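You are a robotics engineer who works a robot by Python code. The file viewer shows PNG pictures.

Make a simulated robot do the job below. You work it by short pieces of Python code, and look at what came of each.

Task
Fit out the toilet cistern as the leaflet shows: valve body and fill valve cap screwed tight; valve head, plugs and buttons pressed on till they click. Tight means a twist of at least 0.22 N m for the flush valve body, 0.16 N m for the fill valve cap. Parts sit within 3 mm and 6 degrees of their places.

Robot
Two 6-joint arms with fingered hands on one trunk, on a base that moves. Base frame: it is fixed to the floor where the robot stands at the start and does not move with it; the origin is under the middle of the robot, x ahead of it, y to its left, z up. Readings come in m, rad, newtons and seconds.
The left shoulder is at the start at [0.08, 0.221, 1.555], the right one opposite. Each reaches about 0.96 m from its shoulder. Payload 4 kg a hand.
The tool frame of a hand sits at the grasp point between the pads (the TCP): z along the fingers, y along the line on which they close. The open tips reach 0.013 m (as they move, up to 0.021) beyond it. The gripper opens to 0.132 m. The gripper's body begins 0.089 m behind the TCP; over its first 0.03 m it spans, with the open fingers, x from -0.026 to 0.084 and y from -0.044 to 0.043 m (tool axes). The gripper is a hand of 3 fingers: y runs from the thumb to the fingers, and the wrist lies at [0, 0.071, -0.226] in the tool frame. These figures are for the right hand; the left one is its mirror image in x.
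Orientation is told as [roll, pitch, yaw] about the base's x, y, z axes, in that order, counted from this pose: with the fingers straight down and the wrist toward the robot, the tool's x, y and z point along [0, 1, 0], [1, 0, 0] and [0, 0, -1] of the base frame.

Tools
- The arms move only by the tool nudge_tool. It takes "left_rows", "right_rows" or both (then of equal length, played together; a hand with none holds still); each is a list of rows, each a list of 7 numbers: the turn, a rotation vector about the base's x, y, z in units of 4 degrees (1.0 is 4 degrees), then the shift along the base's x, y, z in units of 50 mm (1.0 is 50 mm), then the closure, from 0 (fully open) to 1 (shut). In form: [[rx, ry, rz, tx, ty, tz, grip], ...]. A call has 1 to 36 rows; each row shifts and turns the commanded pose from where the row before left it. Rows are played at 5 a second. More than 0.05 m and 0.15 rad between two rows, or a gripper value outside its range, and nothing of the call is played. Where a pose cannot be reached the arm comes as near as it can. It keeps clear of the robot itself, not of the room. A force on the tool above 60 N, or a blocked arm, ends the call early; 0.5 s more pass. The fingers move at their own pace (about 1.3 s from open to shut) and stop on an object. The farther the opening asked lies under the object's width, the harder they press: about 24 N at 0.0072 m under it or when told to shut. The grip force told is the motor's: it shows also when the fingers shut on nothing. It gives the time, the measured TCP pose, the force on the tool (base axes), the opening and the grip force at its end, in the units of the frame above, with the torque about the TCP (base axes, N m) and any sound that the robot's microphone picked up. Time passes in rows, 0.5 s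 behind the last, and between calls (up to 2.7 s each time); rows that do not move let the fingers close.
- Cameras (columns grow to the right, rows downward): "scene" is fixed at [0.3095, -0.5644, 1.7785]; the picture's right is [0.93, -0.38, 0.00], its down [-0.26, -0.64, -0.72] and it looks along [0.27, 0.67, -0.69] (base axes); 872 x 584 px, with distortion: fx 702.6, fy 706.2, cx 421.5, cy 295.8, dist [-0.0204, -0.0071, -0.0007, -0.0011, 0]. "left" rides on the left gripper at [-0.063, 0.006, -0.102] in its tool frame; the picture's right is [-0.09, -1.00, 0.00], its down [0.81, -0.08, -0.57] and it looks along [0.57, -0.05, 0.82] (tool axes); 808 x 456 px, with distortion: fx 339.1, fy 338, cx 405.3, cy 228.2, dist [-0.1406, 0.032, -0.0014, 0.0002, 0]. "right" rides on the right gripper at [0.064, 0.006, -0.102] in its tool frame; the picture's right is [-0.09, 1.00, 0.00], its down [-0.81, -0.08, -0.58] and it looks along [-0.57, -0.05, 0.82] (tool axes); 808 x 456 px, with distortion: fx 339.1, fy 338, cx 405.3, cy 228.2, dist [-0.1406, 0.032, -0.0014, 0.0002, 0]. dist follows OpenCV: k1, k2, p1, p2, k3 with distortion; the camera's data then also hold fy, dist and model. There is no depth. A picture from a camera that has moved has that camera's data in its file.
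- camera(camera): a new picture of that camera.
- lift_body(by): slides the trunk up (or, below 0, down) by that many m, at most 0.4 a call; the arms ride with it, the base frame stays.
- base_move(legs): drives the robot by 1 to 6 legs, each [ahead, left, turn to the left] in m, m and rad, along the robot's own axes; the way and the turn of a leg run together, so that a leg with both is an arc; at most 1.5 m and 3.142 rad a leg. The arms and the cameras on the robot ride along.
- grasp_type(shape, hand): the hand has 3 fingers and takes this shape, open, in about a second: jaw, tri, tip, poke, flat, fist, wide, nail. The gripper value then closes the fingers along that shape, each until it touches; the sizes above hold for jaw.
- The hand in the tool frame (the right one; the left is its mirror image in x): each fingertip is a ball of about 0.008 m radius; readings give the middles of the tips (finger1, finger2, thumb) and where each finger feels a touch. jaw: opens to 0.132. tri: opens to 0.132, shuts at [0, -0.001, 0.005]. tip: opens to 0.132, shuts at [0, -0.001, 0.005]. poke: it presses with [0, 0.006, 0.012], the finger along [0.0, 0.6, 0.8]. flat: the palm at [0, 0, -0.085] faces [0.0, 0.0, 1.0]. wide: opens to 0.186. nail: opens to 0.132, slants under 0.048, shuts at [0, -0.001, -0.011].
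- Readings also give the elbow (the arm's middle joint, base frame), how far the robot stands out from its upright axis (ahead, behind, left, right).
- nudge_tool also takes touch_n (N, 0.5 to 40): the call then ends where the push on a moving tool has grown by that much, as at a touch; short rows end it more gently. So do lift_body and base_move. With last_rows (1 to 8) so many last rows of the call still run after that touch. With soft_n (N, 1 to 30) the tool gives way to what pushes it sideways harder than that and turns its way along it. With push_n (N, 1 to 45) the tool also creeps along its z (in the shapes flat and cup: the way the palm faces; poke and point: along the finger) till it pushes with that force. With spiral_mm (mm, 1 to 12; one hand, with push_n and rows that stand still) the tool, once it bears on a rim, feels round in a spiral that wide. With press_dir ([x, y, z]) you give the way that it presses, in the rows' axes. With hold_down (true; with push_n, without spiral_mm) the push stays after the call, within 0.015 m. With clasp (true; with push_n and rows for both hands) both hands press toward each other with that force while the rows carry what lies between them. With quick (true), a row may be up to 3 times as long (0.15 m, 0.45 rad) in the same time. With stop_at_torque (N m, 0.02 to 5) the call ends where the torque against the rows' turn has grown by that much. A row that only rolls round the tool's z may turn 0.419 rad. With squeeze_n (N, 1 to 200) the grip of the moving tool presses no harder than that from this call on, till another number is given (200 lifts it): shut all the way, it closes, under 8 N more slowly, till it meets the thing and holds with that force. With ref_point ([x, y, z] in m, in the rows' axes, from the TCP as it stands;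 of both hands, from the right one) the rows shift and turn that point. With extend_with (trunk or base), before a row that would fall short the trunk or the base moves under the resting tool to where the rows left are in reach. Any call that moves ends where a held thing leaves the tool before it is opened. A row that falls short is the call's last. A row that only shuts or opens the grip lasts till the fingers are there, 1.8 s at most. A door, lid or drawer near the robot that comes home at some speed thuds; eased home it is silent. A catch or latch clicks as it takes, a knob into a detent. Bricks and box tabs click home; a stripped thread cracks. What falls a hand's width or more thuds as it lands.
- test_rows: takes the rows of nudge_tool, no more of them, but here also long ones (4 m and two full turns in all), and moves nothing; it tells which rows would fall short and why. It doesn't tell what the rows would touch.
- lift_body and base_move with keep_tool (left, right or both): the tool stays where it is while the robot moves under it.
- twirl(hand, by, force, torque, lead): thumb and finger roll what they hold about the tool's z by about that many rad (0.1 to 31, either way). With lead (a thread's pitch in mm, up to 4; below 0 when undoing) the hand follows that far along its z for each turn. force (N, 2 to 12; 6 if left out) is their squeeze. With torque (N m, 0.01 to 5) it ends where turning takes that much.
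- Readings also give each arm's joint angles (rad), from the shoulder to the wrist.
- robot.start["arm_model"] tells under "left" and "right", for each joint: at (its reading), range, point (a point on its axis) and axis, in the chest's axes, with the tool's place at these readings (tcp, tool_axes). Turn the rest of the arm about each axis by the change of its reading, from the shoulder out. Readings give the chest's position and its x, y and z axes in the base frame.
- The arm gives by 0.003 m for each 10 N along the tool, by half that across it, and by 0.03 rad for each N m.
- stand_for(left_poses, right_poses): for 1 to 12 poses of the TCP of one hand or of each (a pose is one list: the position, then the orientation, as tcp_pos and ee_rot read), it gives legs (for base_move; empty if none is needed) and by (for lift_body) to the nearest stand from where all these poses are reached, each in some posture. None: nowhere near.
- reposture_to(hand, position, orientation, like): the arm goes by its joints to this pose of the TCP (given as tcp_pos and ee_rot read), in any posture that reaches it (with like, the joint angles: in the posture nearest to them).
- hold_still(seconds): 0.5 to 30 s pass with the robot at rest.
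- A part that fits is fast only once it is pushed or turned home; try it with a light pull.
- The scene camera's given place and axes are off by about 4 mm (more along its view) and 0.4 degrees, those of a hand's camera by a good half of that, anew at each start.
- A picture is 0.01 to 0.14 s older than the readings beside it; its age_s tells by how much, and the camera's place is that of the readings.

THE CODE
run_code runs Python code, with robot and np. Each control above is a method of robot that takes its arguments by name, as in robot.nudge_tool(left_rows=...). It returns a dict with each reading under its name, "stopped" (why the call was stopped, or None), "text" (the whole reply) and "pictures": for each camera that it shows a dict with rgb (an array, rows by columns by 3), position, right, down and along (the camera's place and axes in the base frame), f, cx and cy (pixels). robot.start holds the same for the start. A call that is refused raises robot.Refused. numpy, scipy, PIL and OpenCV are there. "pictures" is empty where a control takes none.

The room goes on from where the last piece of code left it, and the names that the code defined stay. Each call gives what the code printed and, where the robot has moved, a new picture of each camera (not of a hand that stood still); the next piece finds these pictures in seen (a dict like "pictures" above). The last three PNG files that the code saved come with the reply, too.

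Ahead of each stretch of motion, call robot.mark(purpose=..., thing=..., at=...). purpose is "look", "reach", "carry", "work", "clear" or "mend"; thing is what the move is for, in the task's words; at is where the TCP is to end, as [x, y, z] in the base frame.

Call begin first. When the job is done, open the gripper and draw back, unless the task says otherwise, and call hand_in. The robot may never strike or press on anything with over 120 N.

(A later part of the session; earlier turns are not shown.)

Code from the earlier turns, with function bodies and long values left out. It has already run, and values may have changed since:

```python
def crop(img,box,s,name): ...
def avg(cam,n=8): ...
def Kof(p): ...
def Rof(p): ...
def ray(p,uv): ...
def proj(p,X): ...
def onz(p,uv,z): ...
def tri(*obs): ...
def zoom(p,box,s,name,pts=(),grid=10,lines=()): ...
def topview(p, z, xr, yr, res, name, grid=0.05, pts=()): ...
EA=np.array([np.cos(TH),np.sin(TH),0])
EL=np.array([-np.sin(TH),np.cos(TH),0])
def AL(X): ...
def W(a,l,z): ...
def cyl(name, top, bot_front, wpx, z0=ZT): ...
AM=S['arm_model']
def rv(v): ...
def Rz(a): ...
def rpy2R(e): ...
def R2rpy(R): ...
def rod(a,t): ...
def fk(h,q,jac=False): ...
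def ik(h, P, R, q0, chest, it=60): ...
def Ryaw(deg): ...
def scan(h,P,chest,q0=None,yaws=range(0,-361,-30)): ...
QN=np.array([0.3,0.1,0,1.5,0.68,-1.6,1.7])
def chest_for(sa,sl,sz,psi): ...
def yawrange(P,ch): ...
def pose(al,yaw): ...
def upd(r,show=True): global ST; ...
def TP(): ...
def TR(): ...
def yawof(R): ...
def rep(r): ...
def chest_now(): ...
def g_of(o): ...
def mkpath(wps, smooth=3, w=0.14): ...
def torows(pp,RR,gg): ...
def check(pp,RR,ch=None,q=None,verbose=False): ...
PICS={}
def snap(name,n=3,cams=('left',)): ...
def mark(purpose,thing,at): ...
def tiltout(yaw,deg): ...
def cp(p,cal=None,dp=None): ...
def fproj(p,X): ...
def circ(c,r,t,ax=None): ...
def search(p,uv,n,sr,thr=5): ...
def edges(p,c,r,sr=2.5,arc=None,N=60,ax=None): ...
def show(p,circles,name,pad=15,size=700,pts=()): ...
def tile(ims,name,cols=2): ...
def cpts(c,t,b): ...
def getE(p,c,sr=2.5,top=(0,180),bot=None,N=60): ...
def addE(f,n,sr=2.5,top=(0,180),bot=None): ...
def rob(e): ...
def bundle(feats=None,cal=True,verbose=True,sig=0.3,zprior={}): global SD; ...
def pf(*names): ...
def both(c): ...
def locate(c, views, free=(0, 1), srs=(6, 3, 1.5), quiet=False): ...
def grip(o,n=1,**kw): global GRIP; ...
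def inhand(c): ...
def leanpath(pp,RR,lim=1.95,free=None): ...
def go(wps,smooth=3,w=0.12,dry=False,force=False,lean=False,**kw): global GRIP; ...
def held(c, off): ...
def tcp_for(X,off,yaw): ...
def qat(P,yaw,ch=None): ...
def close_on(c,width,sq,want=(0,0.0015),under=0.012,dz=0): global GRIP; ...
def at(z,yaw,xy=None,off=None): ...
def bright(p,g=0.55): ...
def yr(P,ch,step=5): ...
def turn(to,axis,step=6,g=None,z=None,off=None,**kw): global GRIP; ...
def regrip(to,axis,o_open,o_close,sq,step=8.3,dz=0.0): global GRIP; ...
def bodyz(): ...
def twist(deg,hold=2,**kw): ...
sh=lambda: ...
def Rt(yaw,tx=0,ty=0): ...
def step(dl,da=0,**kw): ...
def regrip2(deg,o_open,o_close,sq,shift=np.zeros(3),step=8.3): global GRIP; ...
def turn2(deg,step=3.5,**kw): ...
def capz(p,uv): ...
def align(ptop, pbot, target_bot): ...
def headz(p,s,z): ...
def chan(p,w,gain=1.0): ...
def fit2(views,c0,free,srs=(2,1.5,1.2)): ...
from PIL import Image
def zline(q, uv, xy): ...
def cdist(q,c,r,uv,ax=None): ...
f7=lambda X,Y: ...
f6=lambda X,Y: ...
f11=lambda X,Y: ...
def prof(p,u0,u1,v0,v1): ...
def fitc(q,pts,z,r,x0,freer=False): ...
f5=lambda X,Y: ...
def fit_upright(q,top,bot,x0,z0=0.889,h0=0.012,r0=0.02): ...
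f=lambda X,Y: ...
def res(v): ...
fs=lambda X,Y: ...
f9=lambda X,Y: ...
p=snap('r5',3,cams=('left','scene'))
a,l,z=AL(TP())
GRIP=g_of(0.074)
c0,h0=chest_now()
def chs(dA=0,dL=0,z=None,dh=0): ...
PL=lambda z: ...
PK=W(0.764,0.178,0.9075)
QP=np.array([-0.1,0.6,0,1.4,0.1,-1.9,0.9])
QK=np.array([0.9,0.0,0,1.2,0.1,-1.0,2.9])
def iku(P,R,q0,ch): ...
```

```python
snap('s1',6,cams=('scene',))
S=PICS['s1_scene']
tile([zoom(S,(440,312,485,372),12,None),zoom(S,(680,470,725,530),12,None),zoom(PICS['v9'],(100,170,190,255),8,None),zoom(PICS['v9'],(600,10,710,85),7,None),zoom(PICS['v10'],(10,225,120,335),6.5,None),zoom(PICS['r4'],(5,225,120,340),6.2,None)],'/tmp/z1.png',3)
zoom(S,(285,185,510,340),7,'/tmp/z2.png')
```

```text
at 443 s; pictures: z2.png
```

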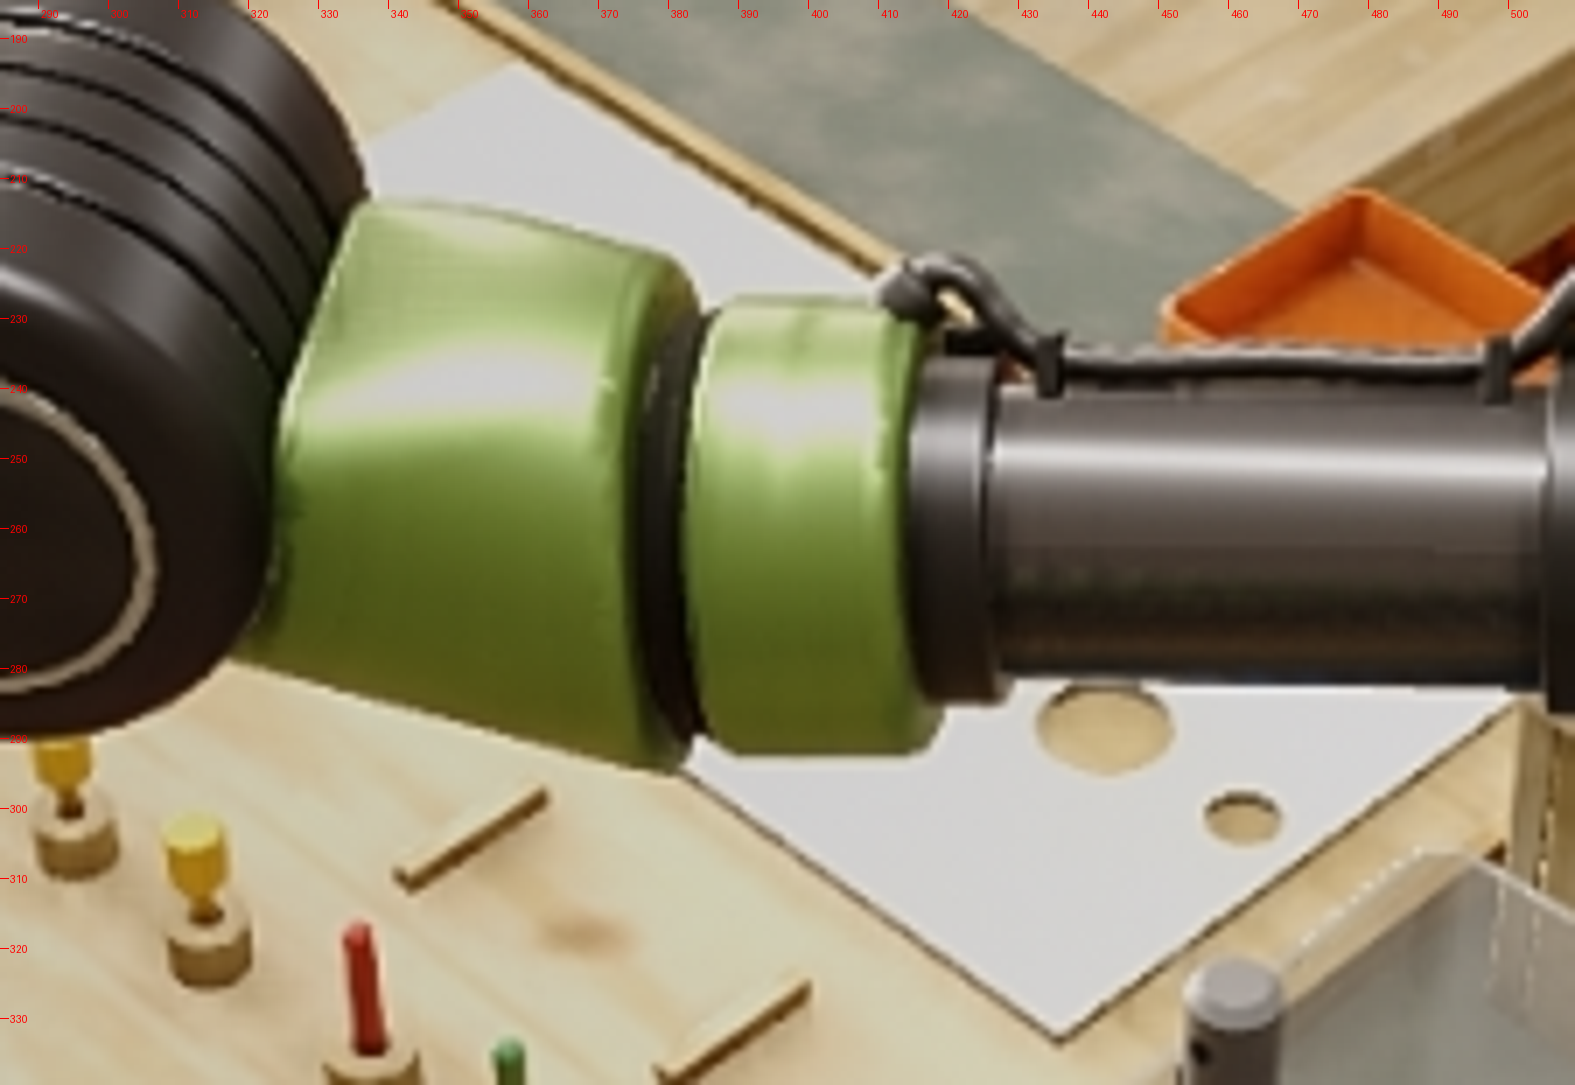

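View /tmp/z1.png

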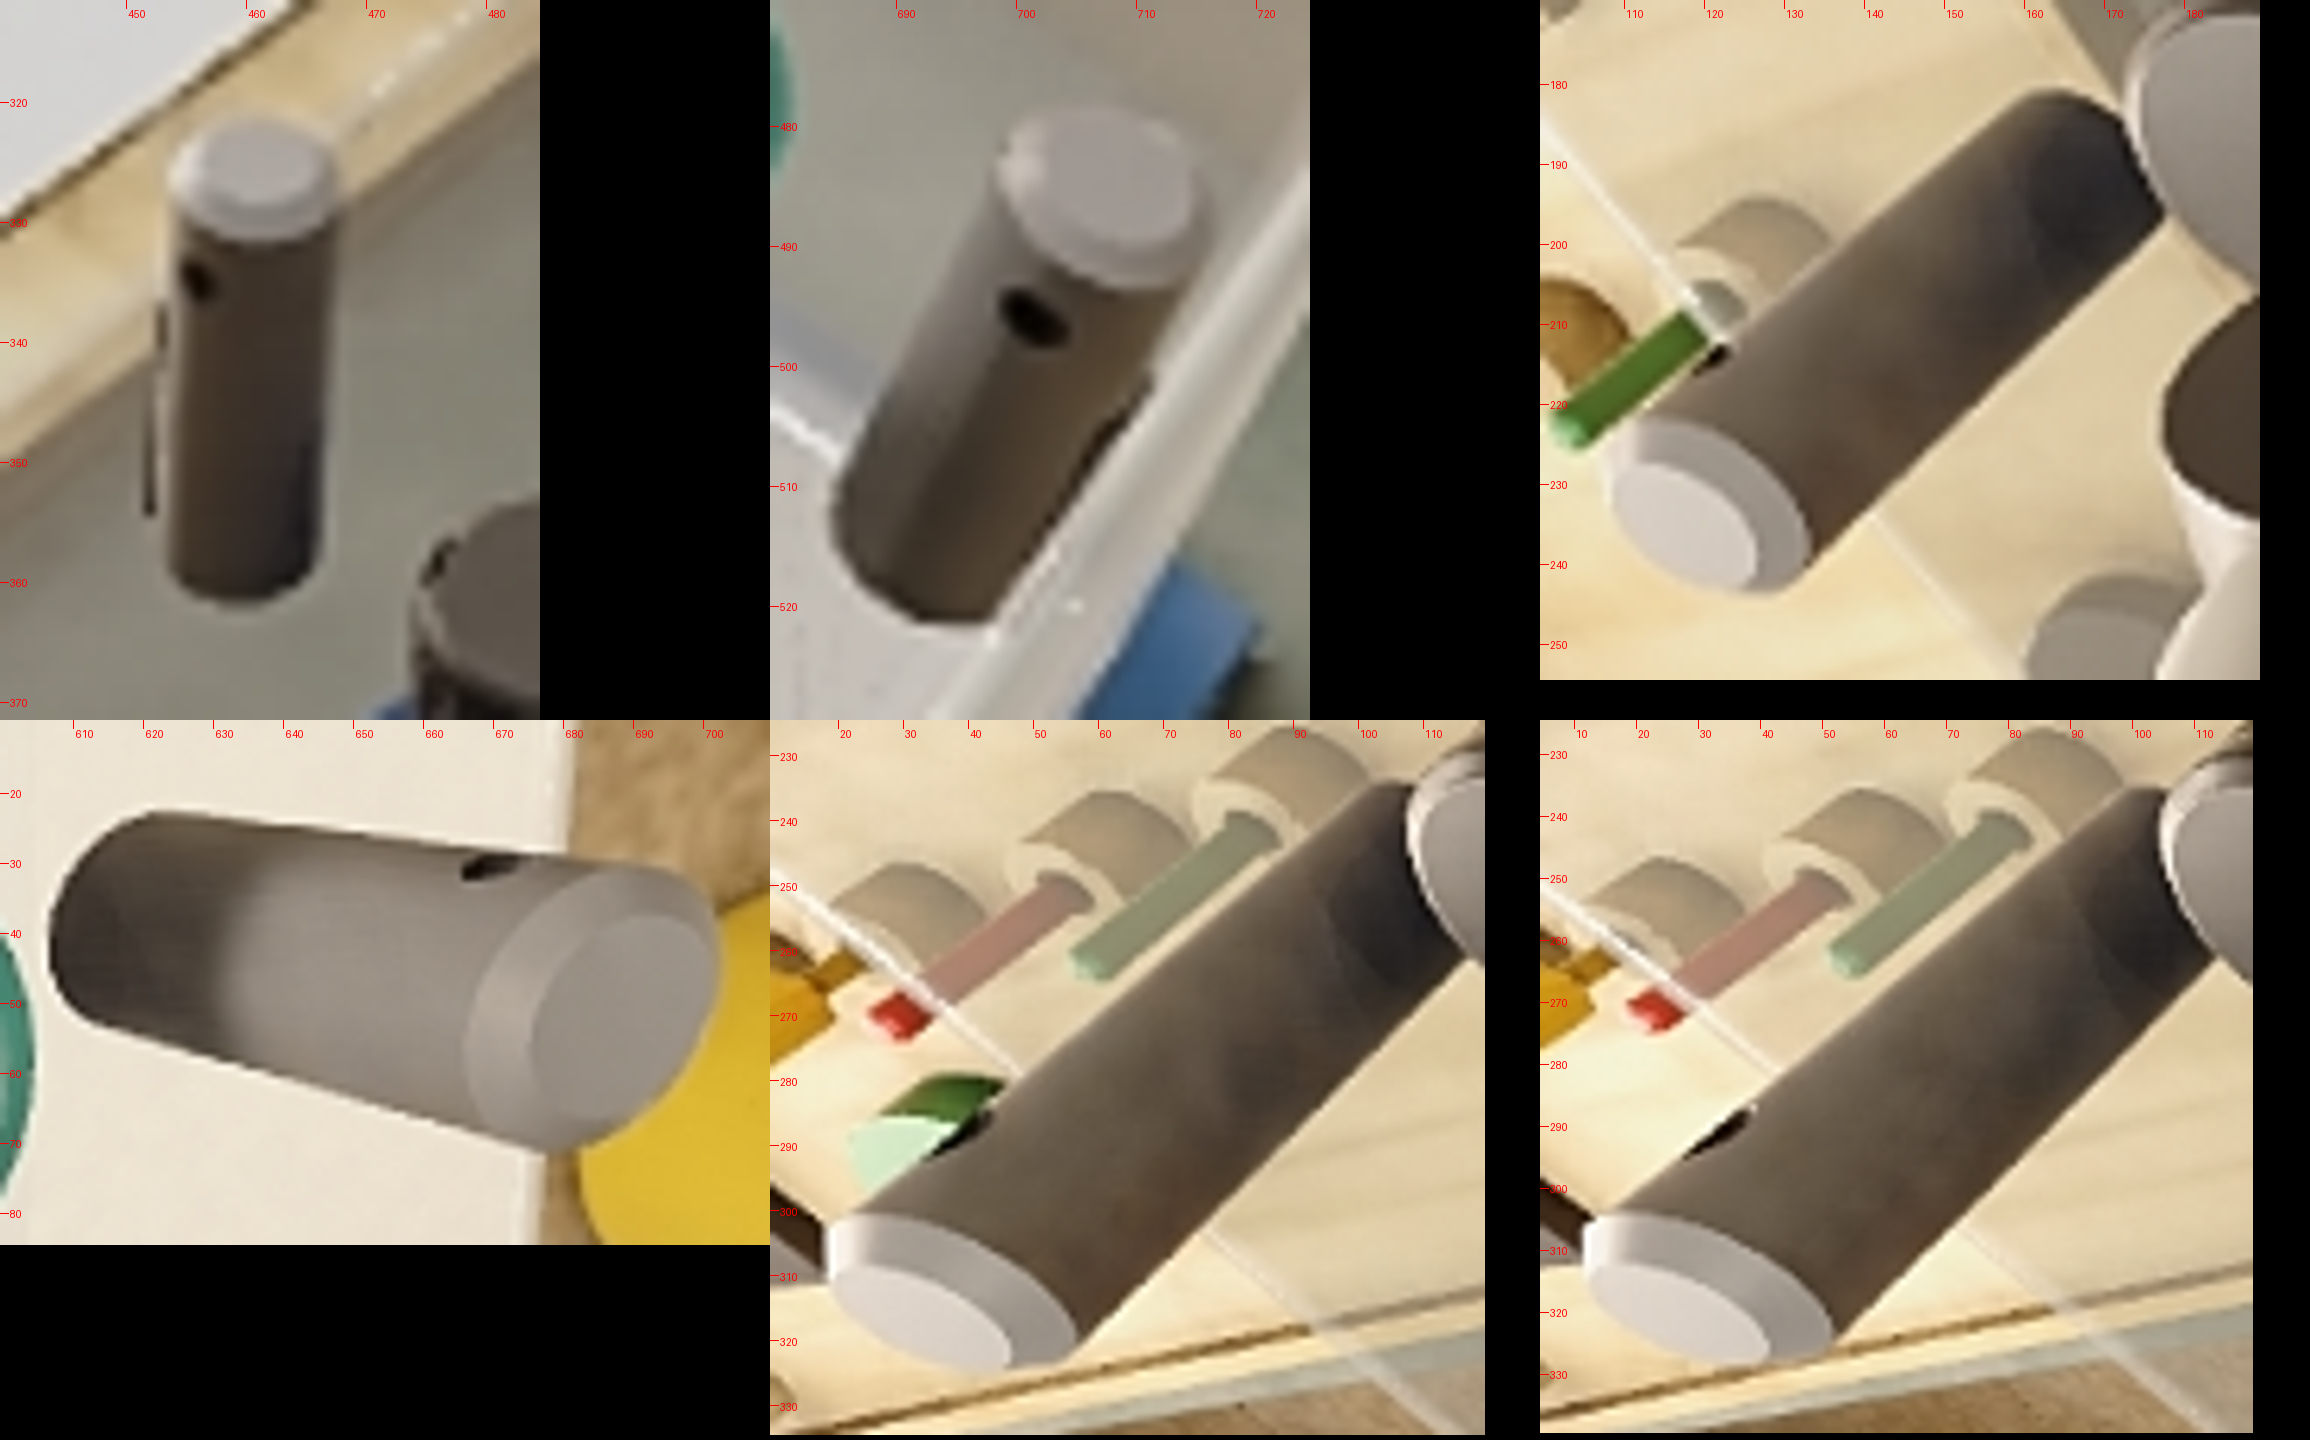

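```python
tile([zoom(S,(440,312,485,372),12,None),zoom(S,(680,470,725,530),12,None),zoom(PICS['v9'],(100,170,190,255),8,None),zoom(PICS['v9'],(600,10,710,85),6.5,None),zoom(PICS['v10'],(10,225,120,335),6.5,None),zoom(PICS['r4'],(5,225,120,340),6.2,None)],'/tmp/z3.png',3)
zoom(PICS['r1_scene'],(285,185,510,340),7,'/tmp/z2.png')
```

```text
at 443 s; pictures: z2.png
```

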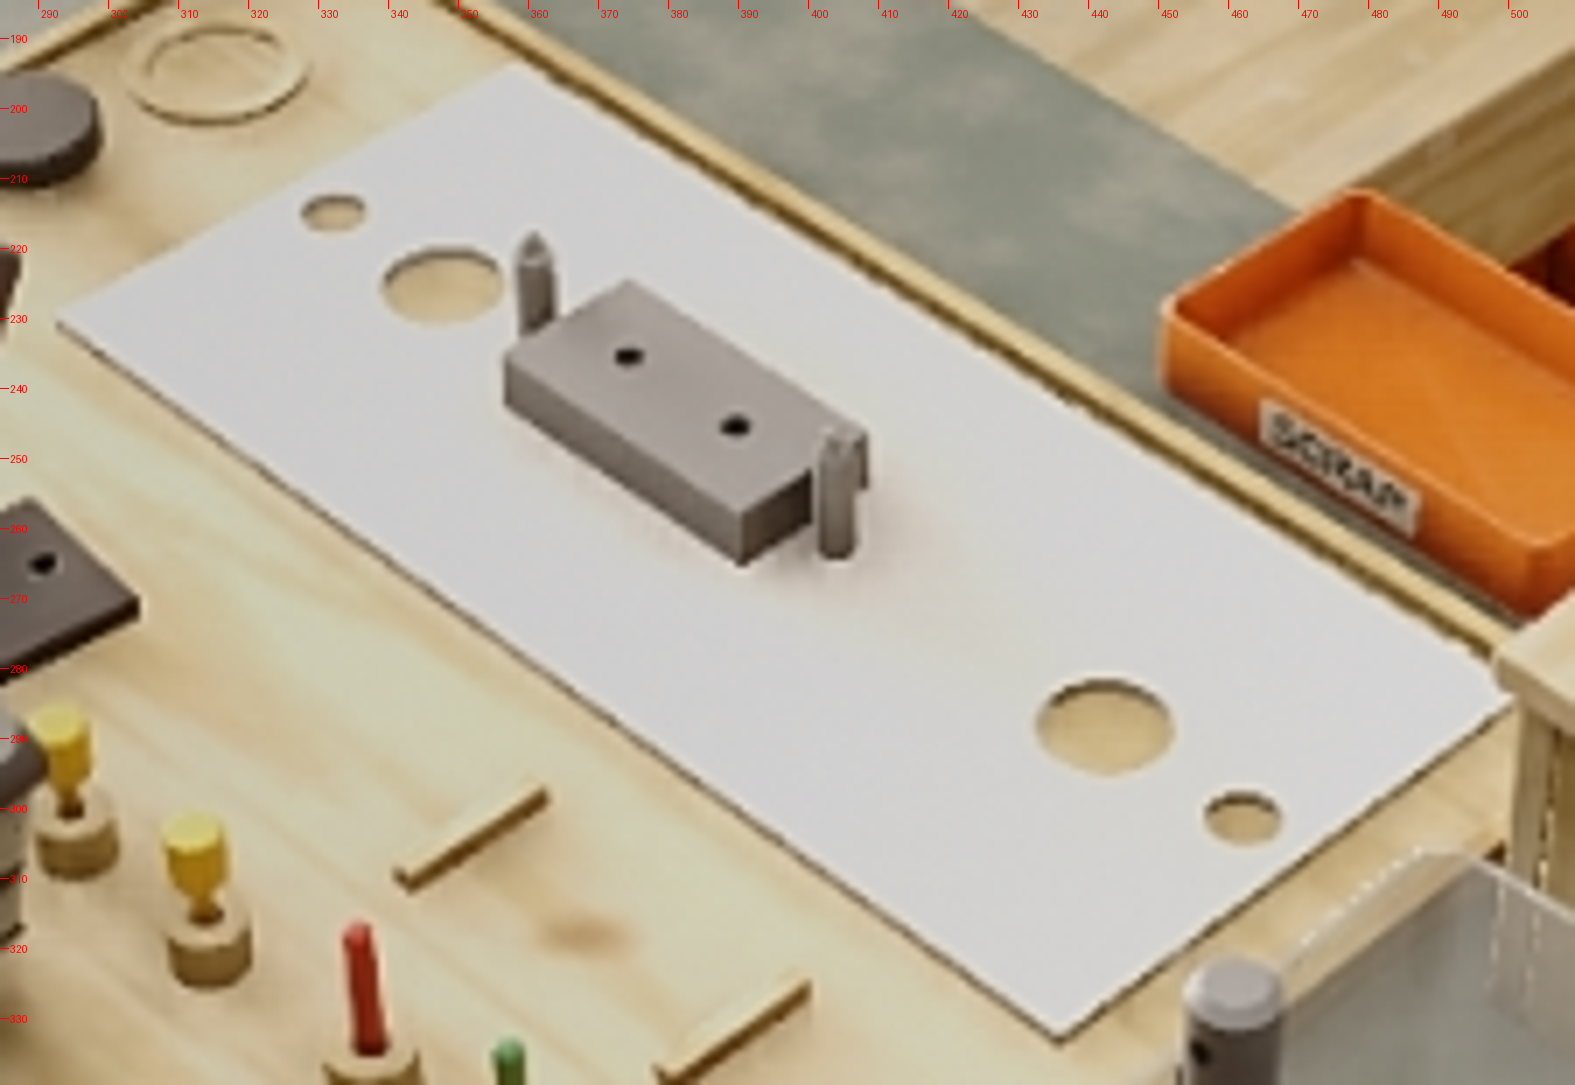

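```python
qs=cp(S)
# post top-face centres
oL=[(qs,(440+256/12-.5,312+162/12-.5)),(cp(PICS['v9']),(100+(1684-1540)/8-.5,170+526/8-.5)),(cp(PICS['v10']),(10+(921-770)/6.5-.5,225+(1318-720)/6.5-.5)),(cp(PICS['r4']),(5+(1678-1540)/6.2-.5,225+(1314-720)/6.2-.5))]
oR=[(qs,(680+(1117-770)/12-.5,470+175/12-.5)),(cp(PICS['v9']),(600+624/7-.5,10+(1018-720)/7-.5))]
PLft,e=tri(*oL); print(AL(PLft),e); PRgt,e=tri(*oR); print(AL(PRgt),e)
for o in oL[1:]: print(AL(tri(oL[0],o)[0]))
d=AL(PLft)-AL(PRgt); print(np.linalg.norm(d[:2]),np.degrees(np.arctan2(-d[0],d[1])))
for nm,X in (('L',PLft),('R',PRgt)):
    c=locate([*X,0.0072,0.01],[(PICS[k],dict(top=(0,180))) for k in ('v9','s1_scene')],free=(0,1,2,3),srs=(2,1.2))
f7=lambda X,Y:(285+X/7-.5,185+Y/7-.5)
for nm,uv,z in (('c1',f7(57,322),.892),('c2',f7(513,65),.892),('c3',f7(1058,1032),.892),('s1',f7(335,213),.892),('b1',f7(443,286),.892),('b2',f7(1105,727),.892),('s2',f7(1243,818),.892),('blk near-left bottom',f7(505,405),.892),('blk near-right bottom',f7(742,567),.892),('blk far-right bottom',f7(868,487),.892),('peg foot R',f7(836,545),.892)):
    X=onz(qs,uv,z); print(nm,AL(X))
for nm,uv,b in (('near-left',f7(505,353),f7(505,405)),('near-right',f7(742,510),f7(742,567)),('far-right',f7(868,433),f7(868,487)),('pegR',f7(838,430),f7(836,545))):
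    print(nm,zline(qs,uv,onz(qs,b,.892)))
for nm,uv in (('far-left',f7(628,280)),('h1',f7(628,356)),('h2',f7(735,426))): print(nm,AL(onz(qs,uv,.912)))
```

```text
[ 0.5866 -0.1851  1.0841] [array([0.2, 0.1]), array([-0.2,  1.3]), array([ 0.7, -0.4]), array([-0.6, -1. ])]
[ 0.6088 -0.5538  1.0851] [array([ 0.7, -0.1]), array([-1.5,  1.1])]
[ 0.5871 -0.1844  1.0831]
[ 0.5866 -0.1849  1.0843]
[ 0.5862 -0.1852  1.0845]
0.369335596231878 3.443246137817693
loc [ 0.5872 -0.1853  1.0836] d 13.8 h 10.0 n 119 med 0.17
loc [ 0.6091 -0.5542  1.0854] d 14.2 h 10.0 n 106 med 0.30
c1 [0.6715 0.364  0.892 ]
c2 [0.8502 0.3704 0.892 ]
c3 [ 0.6827 -0.0411  0.892 ]
s1 [0.7629 0.3491 0.892 ]
b1 [0.7637 0.2992 0.892 ]
b2 [0.77   0.0298 0.892 ]
s2 [ 0.7715 -0.0198  0.892 ]
blk near-left bottom [0.7414 0.2441 0.892 ]
blk near-right bottom [0.7434 0.1448 0.892 ]
blk far-right bottom [0.7917 0.1457 0.892 ]
peg foot R [0.7684 0.1337 0.892 ]
near-left 0.91073392824357
near-right 0.9124409500241106
far-right 0.9114719828750307
pegR 0.9328802911934296
far-left [0.7886 0.2434 0.912 ]
h1 [0.7657 0.217  0.912 ]
h2 [0.7668 0.1729 0.912 ]
at 443 s; pictures: none, as the robot has not moved
```

```python
PL=lambda z:W(0.5984,-0.3796,z); PK=W(0.767,0.175,0.9075)
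for tx,ty in ((0,0),(-4,2),(-8,3),(-12,4)):
  for dA,dL in ((-0.03,0),(-0.05,0),(-0.07,0),(-0.09,0),(-0.07,-0.015),(-0.09,-0.015)):
    ch=chs(dA,dL,1.574); o=[]; q=QP
    for zz in (1.135,1.12,1.10,1.07):
        q2,ok=iku(PL(zz),Rt(3.35,tx,ty),q,ch); o.append('%.2f/%.2f'%(q2[5],q2[3]) if ok else '   NO     '); q=q2 if ok else q
    q,ok=iku(PK,Rt(181.3,tx,ty),QK,ch)
    print(tx,ty,dA,dL,o,'| pick',ok,q[3].round(2),q[6].round(2))
```

```text
0 0 -0.03 0 ['-2.05/0.74', '-2.01/0.69', '-1.95/0.60', '-1.81/0.37'] | pick True 1.12 2.99
0 0 -0.05 0 ['-1.99/0.58', '-1.94/0.50', '-1.83/0.31', '   NO     '] | pick True 1.02 2.99
0 0 -0.07 0 ['   NO     ', '   NO     ', '   NO     ', '   NO     '] | pick True 0.91 3.0
0 0 -0.09 0 ['   NO     ', '   NO     ', '   NO     ', '   NO     '] | pick True 0.77 2.99
0 0 -0.07 -0.015 ['-1.99/0.53', '-1.93/0.43', '   NO     ', '   NO     '] | pick True 0.89 2.95
0 0 -0.09 -0.015 ['   NO     ', '   NO     ', '   NO     ', '   NO     '] | pick True 0.75 2.94
-4 2 -0.03 0 ['-2.05/0.79', '-2.01/0.74', '-1.95/0.66', '-1.84/0.50'] | pick True 1.06 2.98
-4 2 -0.05 0 ['-2.00/0.65', '-1.95/0.58', '-1.88/0.47', '   NO     '] | pick True 0.95 2.98
-4 2 -0.07 0 ['-1.91/0.43', '-1.80/0.23', '   NO     ', '   NO     '] | pick True 0.82 2.98
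-4 2 -0.09 0 ['   NO     ', '   NO     ', '   NO     ', '   NO     '] | pick True 0.65 2.97
-4 2 -0.07 -0.015 ['-2.00/0.61', '-1.95/0.54', '-1.87/0.41', '   NO     '] | pick True 0.8 2.93
-4 2 -0.09 -0.015 ['-1.89/0.33', '   NO     ', '   NO     ', '   NO     '] | pick True 0.63 2.92
-8 3 -0.03 0 ['-2.05/0.85', '-2.01/0.81', '-1.95/0.74', '-1.85/0.61'] | pick True 0.98 2.98
-8 3 -0.05 0 ['-2.01/0.74', '-1.96/0.68', '-1.90/0.60', '-1.76/0.38'] | pick True 0.86 2.98
-8 3 -0.07 0 ['-1.95/0.58', '-1.89/0.50', '-1.78/0.32', '   NO     '] | pick True 0.71 2.98
-8 3 -0.09 0 ['   NO     ', '   NO     ', '   NO     ', '   NO     '] | pick True 0.49 2.96
-8 3 -0.07 -0.015 ['-2.01/0.71', '-1.97/0.66', '-1.90/0.57', '-1.74/0.31'] | pick True 0.69 2.94
-8 3 -0.09 -0.015 ['-1.94/0.54', '-1.88/0.45', '   NO     ', '   NO     '] | pick True 0.44 2.91
-12 4 -0.03 0 ['-2.04/0.91', '-2.00/0.87', '-1.95/0.81', '-1.86/0.69'] | pick True 0.89 2.99
-12 4 -0.05 0 ['-2.01/0.80', '-1.96/0.76', '-1.90/0.69', '-1.79/0.54'] | pick True 0.75 2.98
-12 4 -0.07 0 ['-1.96/0.67', '-1.91/0.61', '-1.83/0.51', '   NO     '] | pick True 0.55 2.97
-12 4 -0.09 0 ['-1.88/0.48', '-1.80/0.37', '   NO     ', '   NO     '] | pick False 0.08 2.91
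-12 4 -0.07 -0.015 ['-2.01/0.79', '-1.97/0.74', '-1.91/0.67', '-1.80/0.51'] | pick True 0.52 2.93
-12 4 -0.09 -0.015 ['-1.96/0.65', '-1.91/0.59', '-1.83/0.47', '   NO     '] | pick False 0.03 2.86
at 443 s; pictures: none, as the robot has not moved
```

```python
a,l,z=AL(TP())
RK=Rt(181.3,-4,1.5); RP=Rt(3.35,-4,1.5)
H=PK+[0,0,0.055]
mark('clear','valve head',W(a,l+0.02,1.12))
go([(W(a,l,1.085),None,None,0.02),(W(a+0.01,l+0.03,1.125),75,None,0.025)],smooth=2)
mark('reach','lid',H)
step(-0.008,-0.06)
ch=chest_now(); c0,h0=ch
for zz in (1.135,1.12,1.11,1.10): print(zz,iku(PL(zz),RP,QP,ch))
print(iku(PK,RK,QK,ch))
```

```text
rows 5 bad [] qmin [-0.11  0.54  0.    1.06  0.57 -1.49  2.05] qmax [-0.06  0.59  0.    1.36  0.61 -1.29  2.23] elbow zmin 1.273
t 444.6 stop None | AL [ 0.6092 -0.3749  1.1252] rp 0.2 0.3 yaw 74.9 F [-0.3, -0.3, -0.3] M [0.01, 0.0, 0.03] open 0.0744 gf 0.0 q [-0.06  0.54  0.    1.38  0.57 -1.5   2.24] chz 1.5736
   > left joints allow a turn about the tool's z of: [1.047, -0.698]
t 446.4 stop None | AL [ 0.5518 -0.3817  1.1258] rp 0.2 0.3 yaw 74.9 F [1.1, 0.4, 1.0] M [-0.02, 0.0, -0.02] open 0.0744 gf 0.1 q [-0.06  0.55  0.    1.38  0.57 -1.5   2.24] chz 1.5731
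base [-0.0155  0.0087  0.    ] -0.402 shoulder [0.196  0.1085 1.5731]
1.135 (array([-0.0387,  0.9496,  0.    ,  0.6658,  0.5088, -2.0127,  1.0178]), True)
1.12 (array([-0.0387,  0.9581,  0.    ,  0.6055,  0.4977, -1.9672,  0.9904]), True)
1.11 (array([-0.0387,  0.9676,  0.    ,  0.5576,  0.4904, -1.9333,  0.9708]), True)
1.1 (array([-0.0387,  0.9815,  0.    ,  0.5006,  0.4831, -1.8952,  0.9493]), True)
(array([ 0.9204,  0.4447,  0.    ,  0.8974,  0.1305, -0.7246,  2.9658]), True)
at 446 s; pictures: scene, right, left
```

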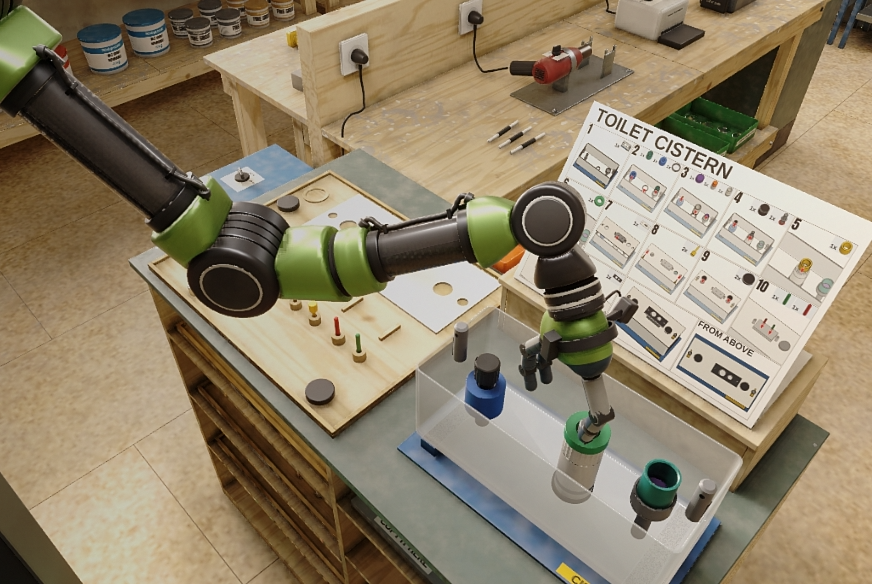

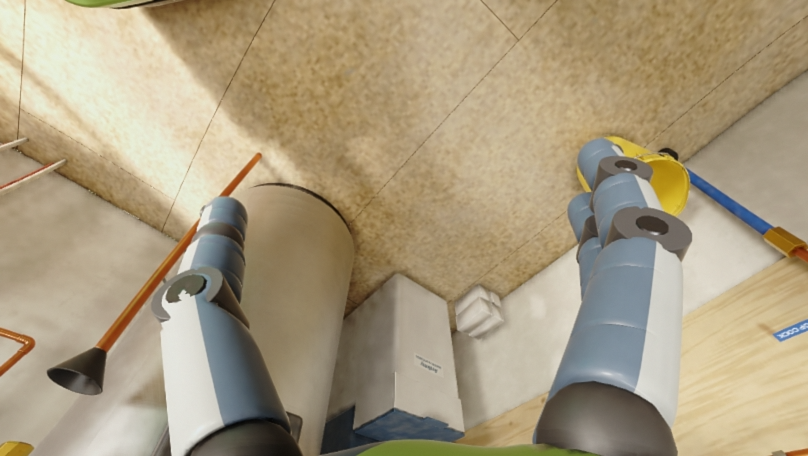

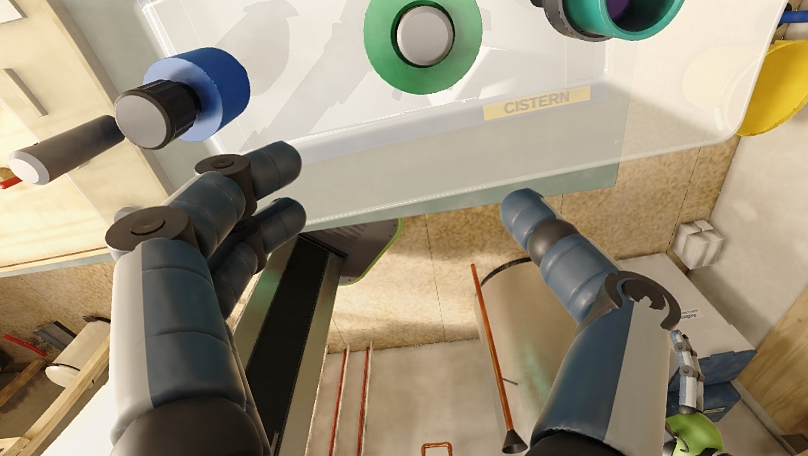

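```python
H=PK+[0,0,0.055]
go([(W(0.60,-0.15,1.13),105,g_of(0.07),0.04),(W(0.70,0.10,1.06),155,None,0.04),(H+[0,0,0.02],RK,None,0.035),(H,RK,None,0.015)],lean=True,w=0.13)
p=snap('l1',3,cams=('left','scene'))
Image.fromarray(p['rgb']).resize((1616,912),Image.BICUBIC).save('/tmp/z1.png')
```

```text
rows 20 bad [18] qmin [-0.06  0.14  0.    1.14  0.1  -1.58  2.23] qmax [ 0.92  0.55  0.    1.9   0.58 -0.91  3.  ] elbow zmin 1.208
Traceback (most recent call last):
  File "code149", line 2, in <module>
    go([(W(0.60,-0.15,1.13),105,g_of(0.07),0.04),(W(0.70,0.10,1.06),155,None,0.04),(H+[0,0,0.02],RK,None,0.035),(H,RK,None,0.015)],lean=True,w=0.13)
    ~~^^^^^^^^^^^^^^^^^^^^^^^^^^^^^^^^^^^^^^^^^^^^^^^^^^^^^^^^^^^^^^^^^^^^^^^^^^^^^^^^^^^^^^^^^^^^^^^^^^^^^^^^^^^^^^^^^^^^^^^^^^^^^^^^^^^^^^^^^^^^^^
  File "code25", line 23, in go
    if bad and not force: raise Exception('path not feasible')
                          ^^^^^^^^^^^^^^^^^^^^^^^^^^^^^^^^^^^^
Exception: path not feasible
at 446 s; pictures: none, as the robot has not moved
```

```python
for dz in (0,0.02,0.04,0.06,0.1): print(dz,iku(PK+[0,0,dz],RK,QK,chest_now())[0].round(3))
RH=Rt(178,-4,1.5)
go([(W(0.60,-0.15,1.13),105,g_of(0.07),0.04),(W(0.70,0.10,1.06),152,None,0.04),(H+[0,0,0.02],Rt(175,-4,1.5),None,0.035),(H,RH,None,0.015)],lean=True,w=0.13)
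p=snap('l1',3,cams=('left','scene'))
Image.fromarray(p['rgb']).resize((1616,912),Image.BICUBIC).save('/tmp/z1.png')
```

```text
0 [ 0.92   0.445  0.     0.897  0.131 -0.725  2.966]
0.02 [ 0.92   0.421  0.     0.995  0.121 -0.798  2.979]
0.04 [ 0.92   0.405  0.     1.08   0.113 -0.867  2.99 ]
0.06 [ 0.92   0.394  0.     1.156  0.108 -0.931  2.999]
0.1 [ 0.92   0.385  0.     1.286  0.099 -1.051  3.014]
rows 20 bad [] qmin [-0.06  0.14  0.    1.13  0.16 -1.58  2.23] qmax [ 0.93  0.55  0.    1.9   0.58 -0.92  2.92] elbow zmin 1.208
t 451.5 stop None | AL [0.7655 0.1731 0.963 ] rp 1.3 -4.1 yaw 177.9 F [0.0, 0.1, -0.6] M [0.02, 0.0, 0.0] open 0.0702 gf 0.0 q [ 0.92  0.39  0.    1.16  0.15 -0.93  2.92] chz 1.5735
   > left joints allow a turn about the tool's z of: [1.571, 0.0]
at 451 s; pictures: scene, left, z1.png
```

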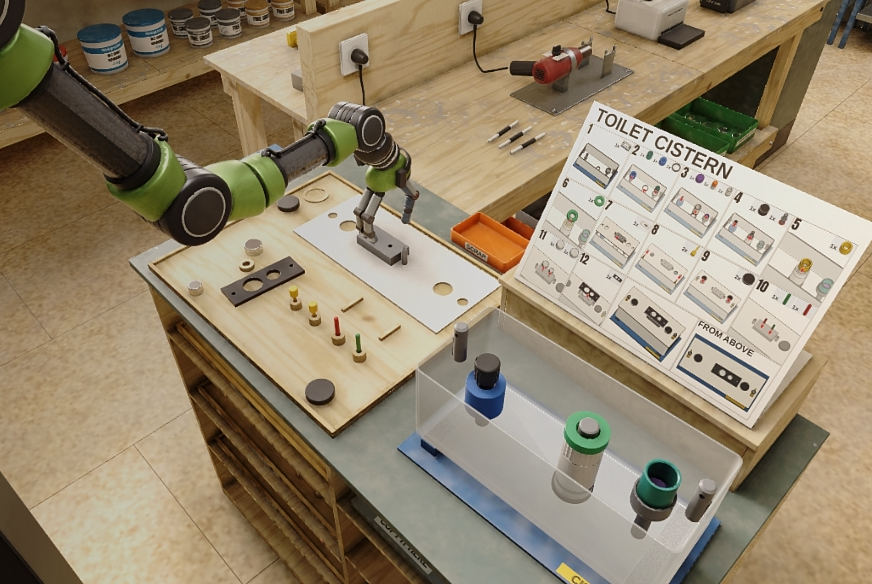

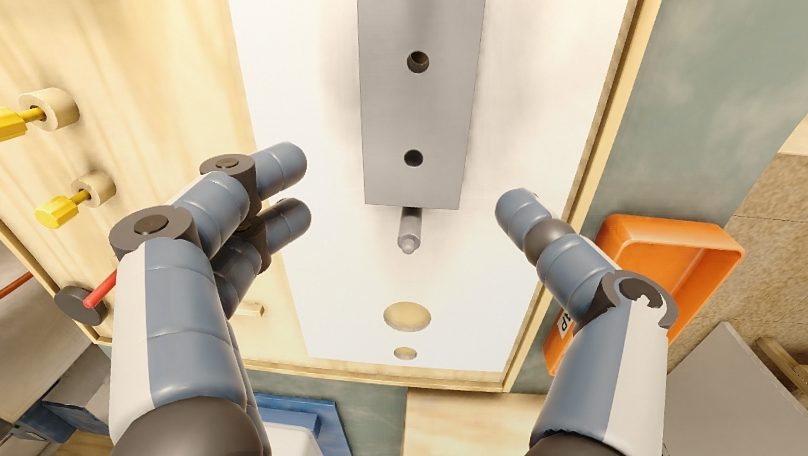

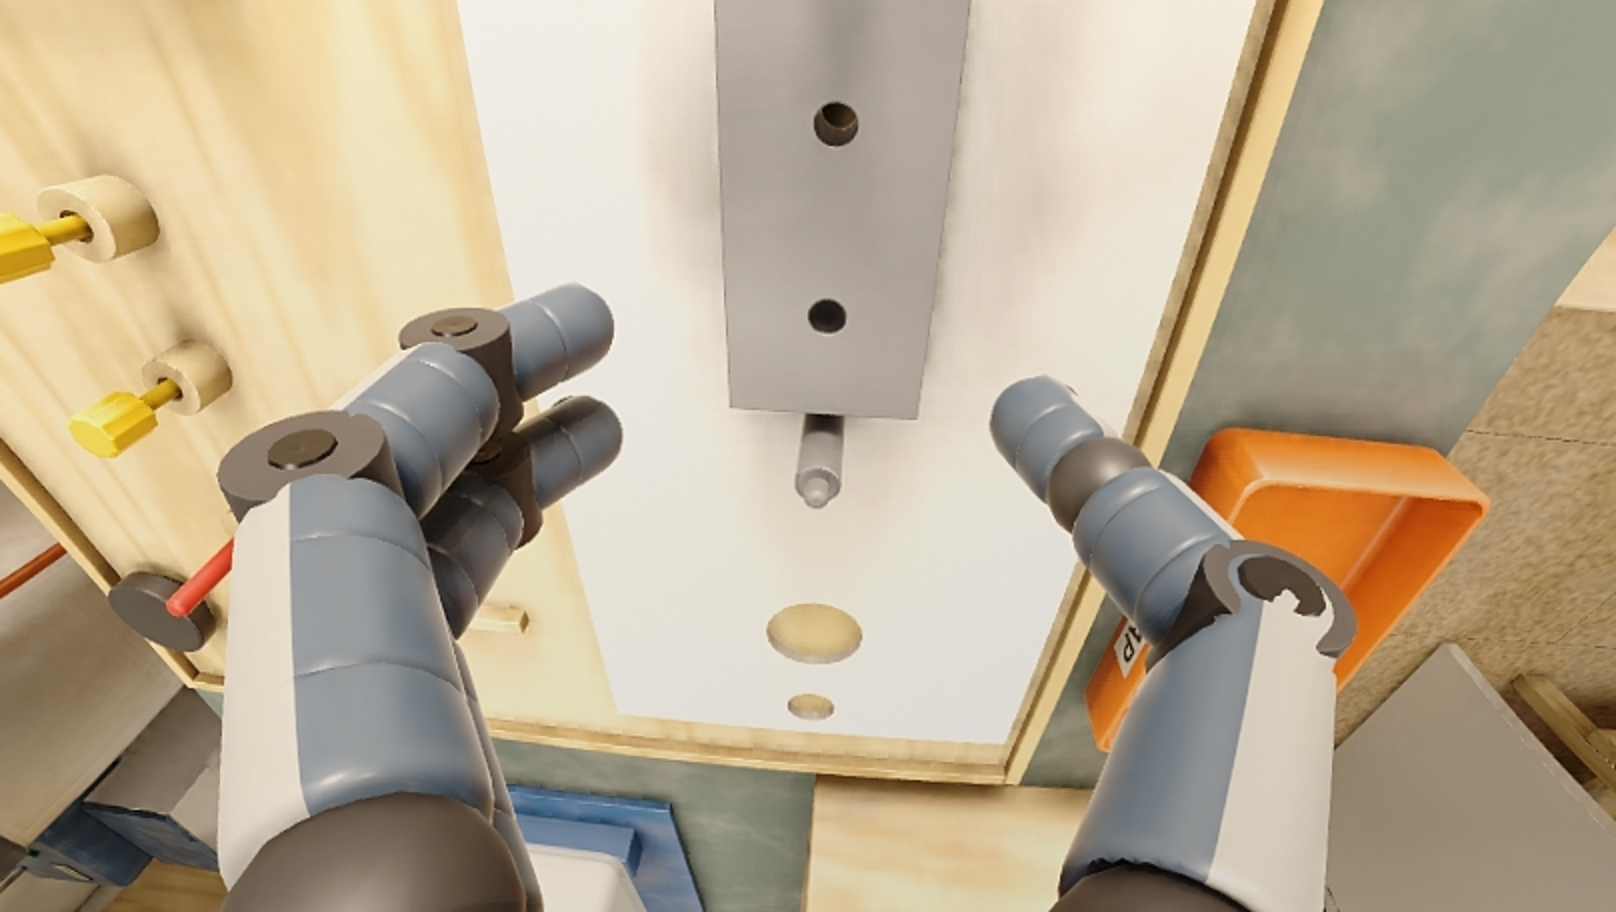

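```python
q=cp(p); g=lambda X,Y:(X/2-.25,Y/2-.25)
pts={'cornerL':g(729.5,406),'cornerR':g(917.5,418.5),'eL':g(715.5,10),'eR':g(968.5,10),'h1':g(836,123.5),'h2':g(827,316)}
for k,v in pts.items(): print(k,AL(onz(q,v,.912)))
for k,v in {'b2':g(814.5,633),'s2':g(810.5,706.5),'c3':g(618,712),'c4':g(1004,744)}.items(): print(k,AL(onz(q,v,.892)))
X,e=tri((q,pts['h1']),(qs,f7(628,356))); print(AL(X),e)
X,e=tri((q,pts['h2']),(qs,f7(735,426))); print(AL(X),e)
```

```text
cornerL [0.7438 0.142  0.912 ]
cornerR [0.7937 0.1429 0.912 ]
eL [0.7419 0.2346 0.912 ]
eR [0.7912 0.2376 0.912 ]
h1 [0.7671 0.2142 0.912 ]
h2 [0.768 0.17  0.912]
b2 [0.7714 0.0269 0.892 ]
s2 [ 0.7725 -0.0246  0.892 ]
c3 [ 0.6824 -0.0463  0.892 ]
c4 [ 0.8637 -0.0437  0.892 ]
[0.766  0.2152 0.9131] [array([-2.6, -2.2]), array([ 0.7, -0.1])]
[0.767  0.1713 0.9133] [array([-2. , -1.5]), array([ 0.6, -0.2])]
at 451 s; pictures: none, as the robot has not moved
```

```python
T=W(0.7683,0.1722,0.908)
mark('reach','lid',T)
go([(T+[0,0,0.015],Rt(180.5,-4,1.5),None,0.016),(T,RK,None,0.007)],smooth=1,touch_n=3)
p=snap('l2',3); q=cp(p)
Image.fromarray(p['rgb']).resize((1616,912),Image.BICUBIC).save('/tmp/z1.png')
```

```text
rows 5 bad [] qmin [ 0.91  0.4   0.    0.88  0.12 -0.92  2.93] qmax [ 0.92  0.45  0.    1.14  0.15 -0.72  2.98] elbow zmin 1.243
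t 454.4 stop stopped in row 5 (left hand): the force on the tool changed by as much as was asked; the commanded pose now lies on the row's line, as far along as the tool got | AL [0.7686 0.1743 0.9109] rp 1.7 -4.0 yaw 181.5 F [0.2, -0.4, 0.2] M [0.04, -0.03, 0.0] open 0.0699 gf 0.0 q [ 0.92  0.44  0.    0.93  0.13 -0.75  2.98] chz 1.5735
   > left_touch: [-, -, [-0.005, -0.0487, 0.0144]]
   > left joints allow a turn about the tool's z of: [1.047, 0.0]
   > stopped in row 5 (left hand): the force on the tool changed by as much as was asked; the commanded pose now lies on the row's line, as far along as the tool got
at 454 s; pictures: scene, left, z1.png
```

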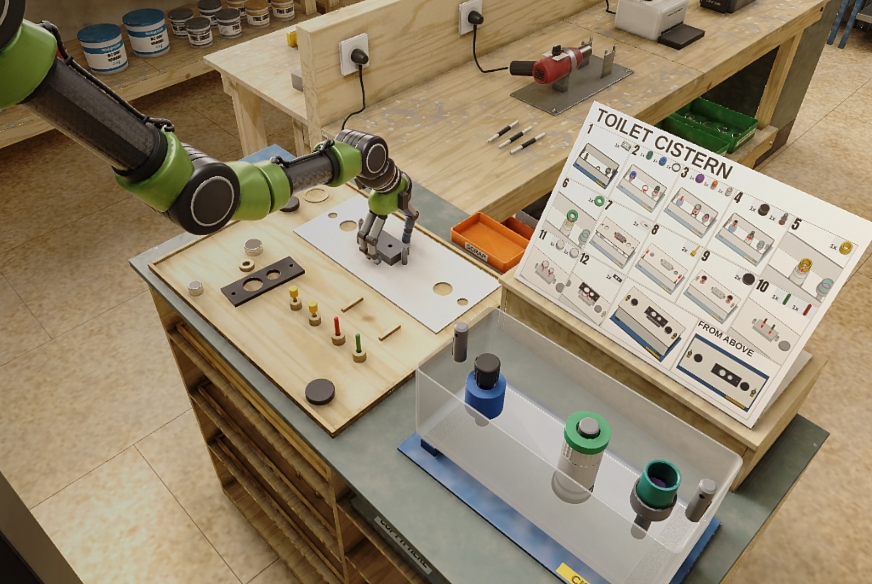

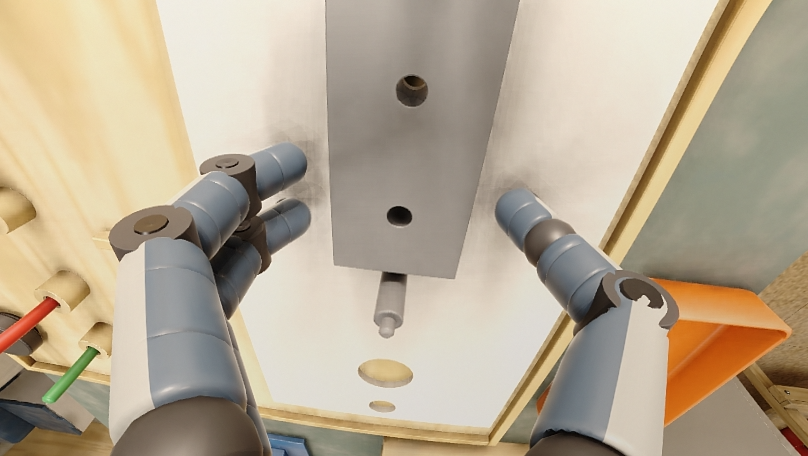

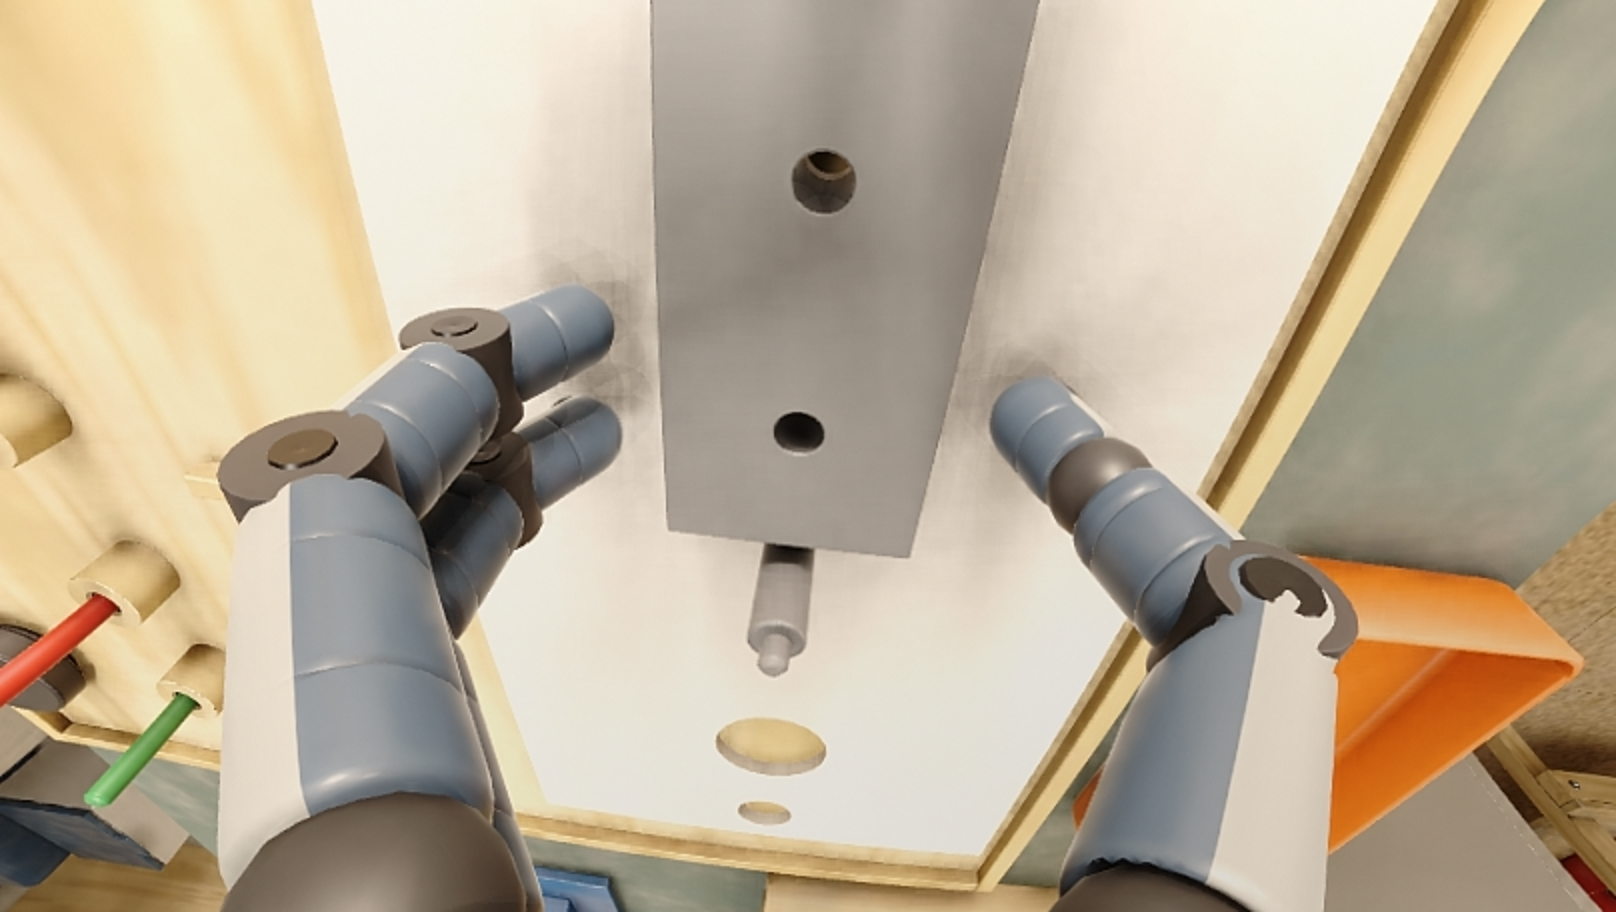

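```python
g=lambda X,Y:(X/2-.25,Y/2-.25)
def intool(p,uv,z):
    return p['R'].T@(onz(cp(p),uv,z)-p['tcp'])
L2={'cL':g(668,529),'cR':g(909,557),'eL':g(651,10),'eR':g(1037,10),'h1':g(824,181),'h2':g(799,433)}
for k,v in L2.items(): print(k,AL(onz(q,v,.913)),intool(p,v,.913))
GRIP=g_of(0.035); upd(robot.nudge_tool(left_rows=[[0,0,0,0,0,0,GRIP]],squeeze_n=30))
p=snap('l3',3,cams=('left','scene'))
a,l,z=AL(TP())
mark('carry','lid',PL(1.07))
go([(W(a,l,z+0.012),None,None,0.006),(W(a-0.008,l,z+0.04),Rt(179,-4,1.5),None,0.014)],smooth=1)
p=snap('l4',3,cams=('left','scene'))
tile([Image.fromarray(PICS[k]['rgb']) for k in ('l3','l4')],'/tmp/z1.png',1)
```

```text
cL [0.7431 0.1438 0.913 ] [0.0298 0.0264 0.0006]
cR [0.7922 0.145  0.913 ] [ 0.0299 -0.0226 -0.0028]
eL [0.7411 0.235  0.913 ] [-0.0614  0.026  -0.0021]
eR [0.7901 0.241  0.913 ] [-0.066  -0.023  -0.0056]
h1 [0.7662 0.2154 0.913 ] [-0.0411  0.0016 -0.0032]
h2 [0.7671 0.1716 0.913 ] [ 0.0027  0.0017 -0.0019]
t 456.3 stop None | AL [0.7678 0.1747 0.9116] rp 1.5 -4.2 yaw 181.4 F [-0.6, 0.1, -0.7] M [0.0, 0.02, 0.01] open 0.046 gf 23.5 q [ 0.92  0.44  0.    0.93  0.13 -0.75  2.98] chz 1.5733
   > left_mean force: [0.15, 0.15, -0.04]
   > left_touch: [[-0.0108, 0.0259, 0.0046], [0.0118, 0.0258, 0.0051], [0.0001, -0.0236, 0.004]]
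   > left joints allow a turn about the tool's z of: [1.047, 0.0]
rows 5 bad [] qmin [ 0.91  0.38  0.    0.91  0.12 -0.9   2.94] qmax [ 0.92  0.45  0.    1.13  0.14 -0.74  2.99] elbow zmin 1.240
t 458.2 stop None | AL [0.7587 0.1732 0.9526] rp 1.6 -3.9 yaw 179.0 F [0.5, -0.4, -3.3] M [0.02, -0.04, 0.0] open 0.0454 gf 24.4 q [ 0.92  0.37  0.    1.15  0.15 -0.91  2.94] chz 1.5733
   > left_touch: [[-0.0122, 0.0266, 0.0055], [0.0117, 0.0264, 0.0047], [0.0001, -0.0235, 0.0039]]
   > left joints allow a turn about the tool's z of: [1.571, 0.0]
at 458 s; pictures: scene, left, z1.png
```

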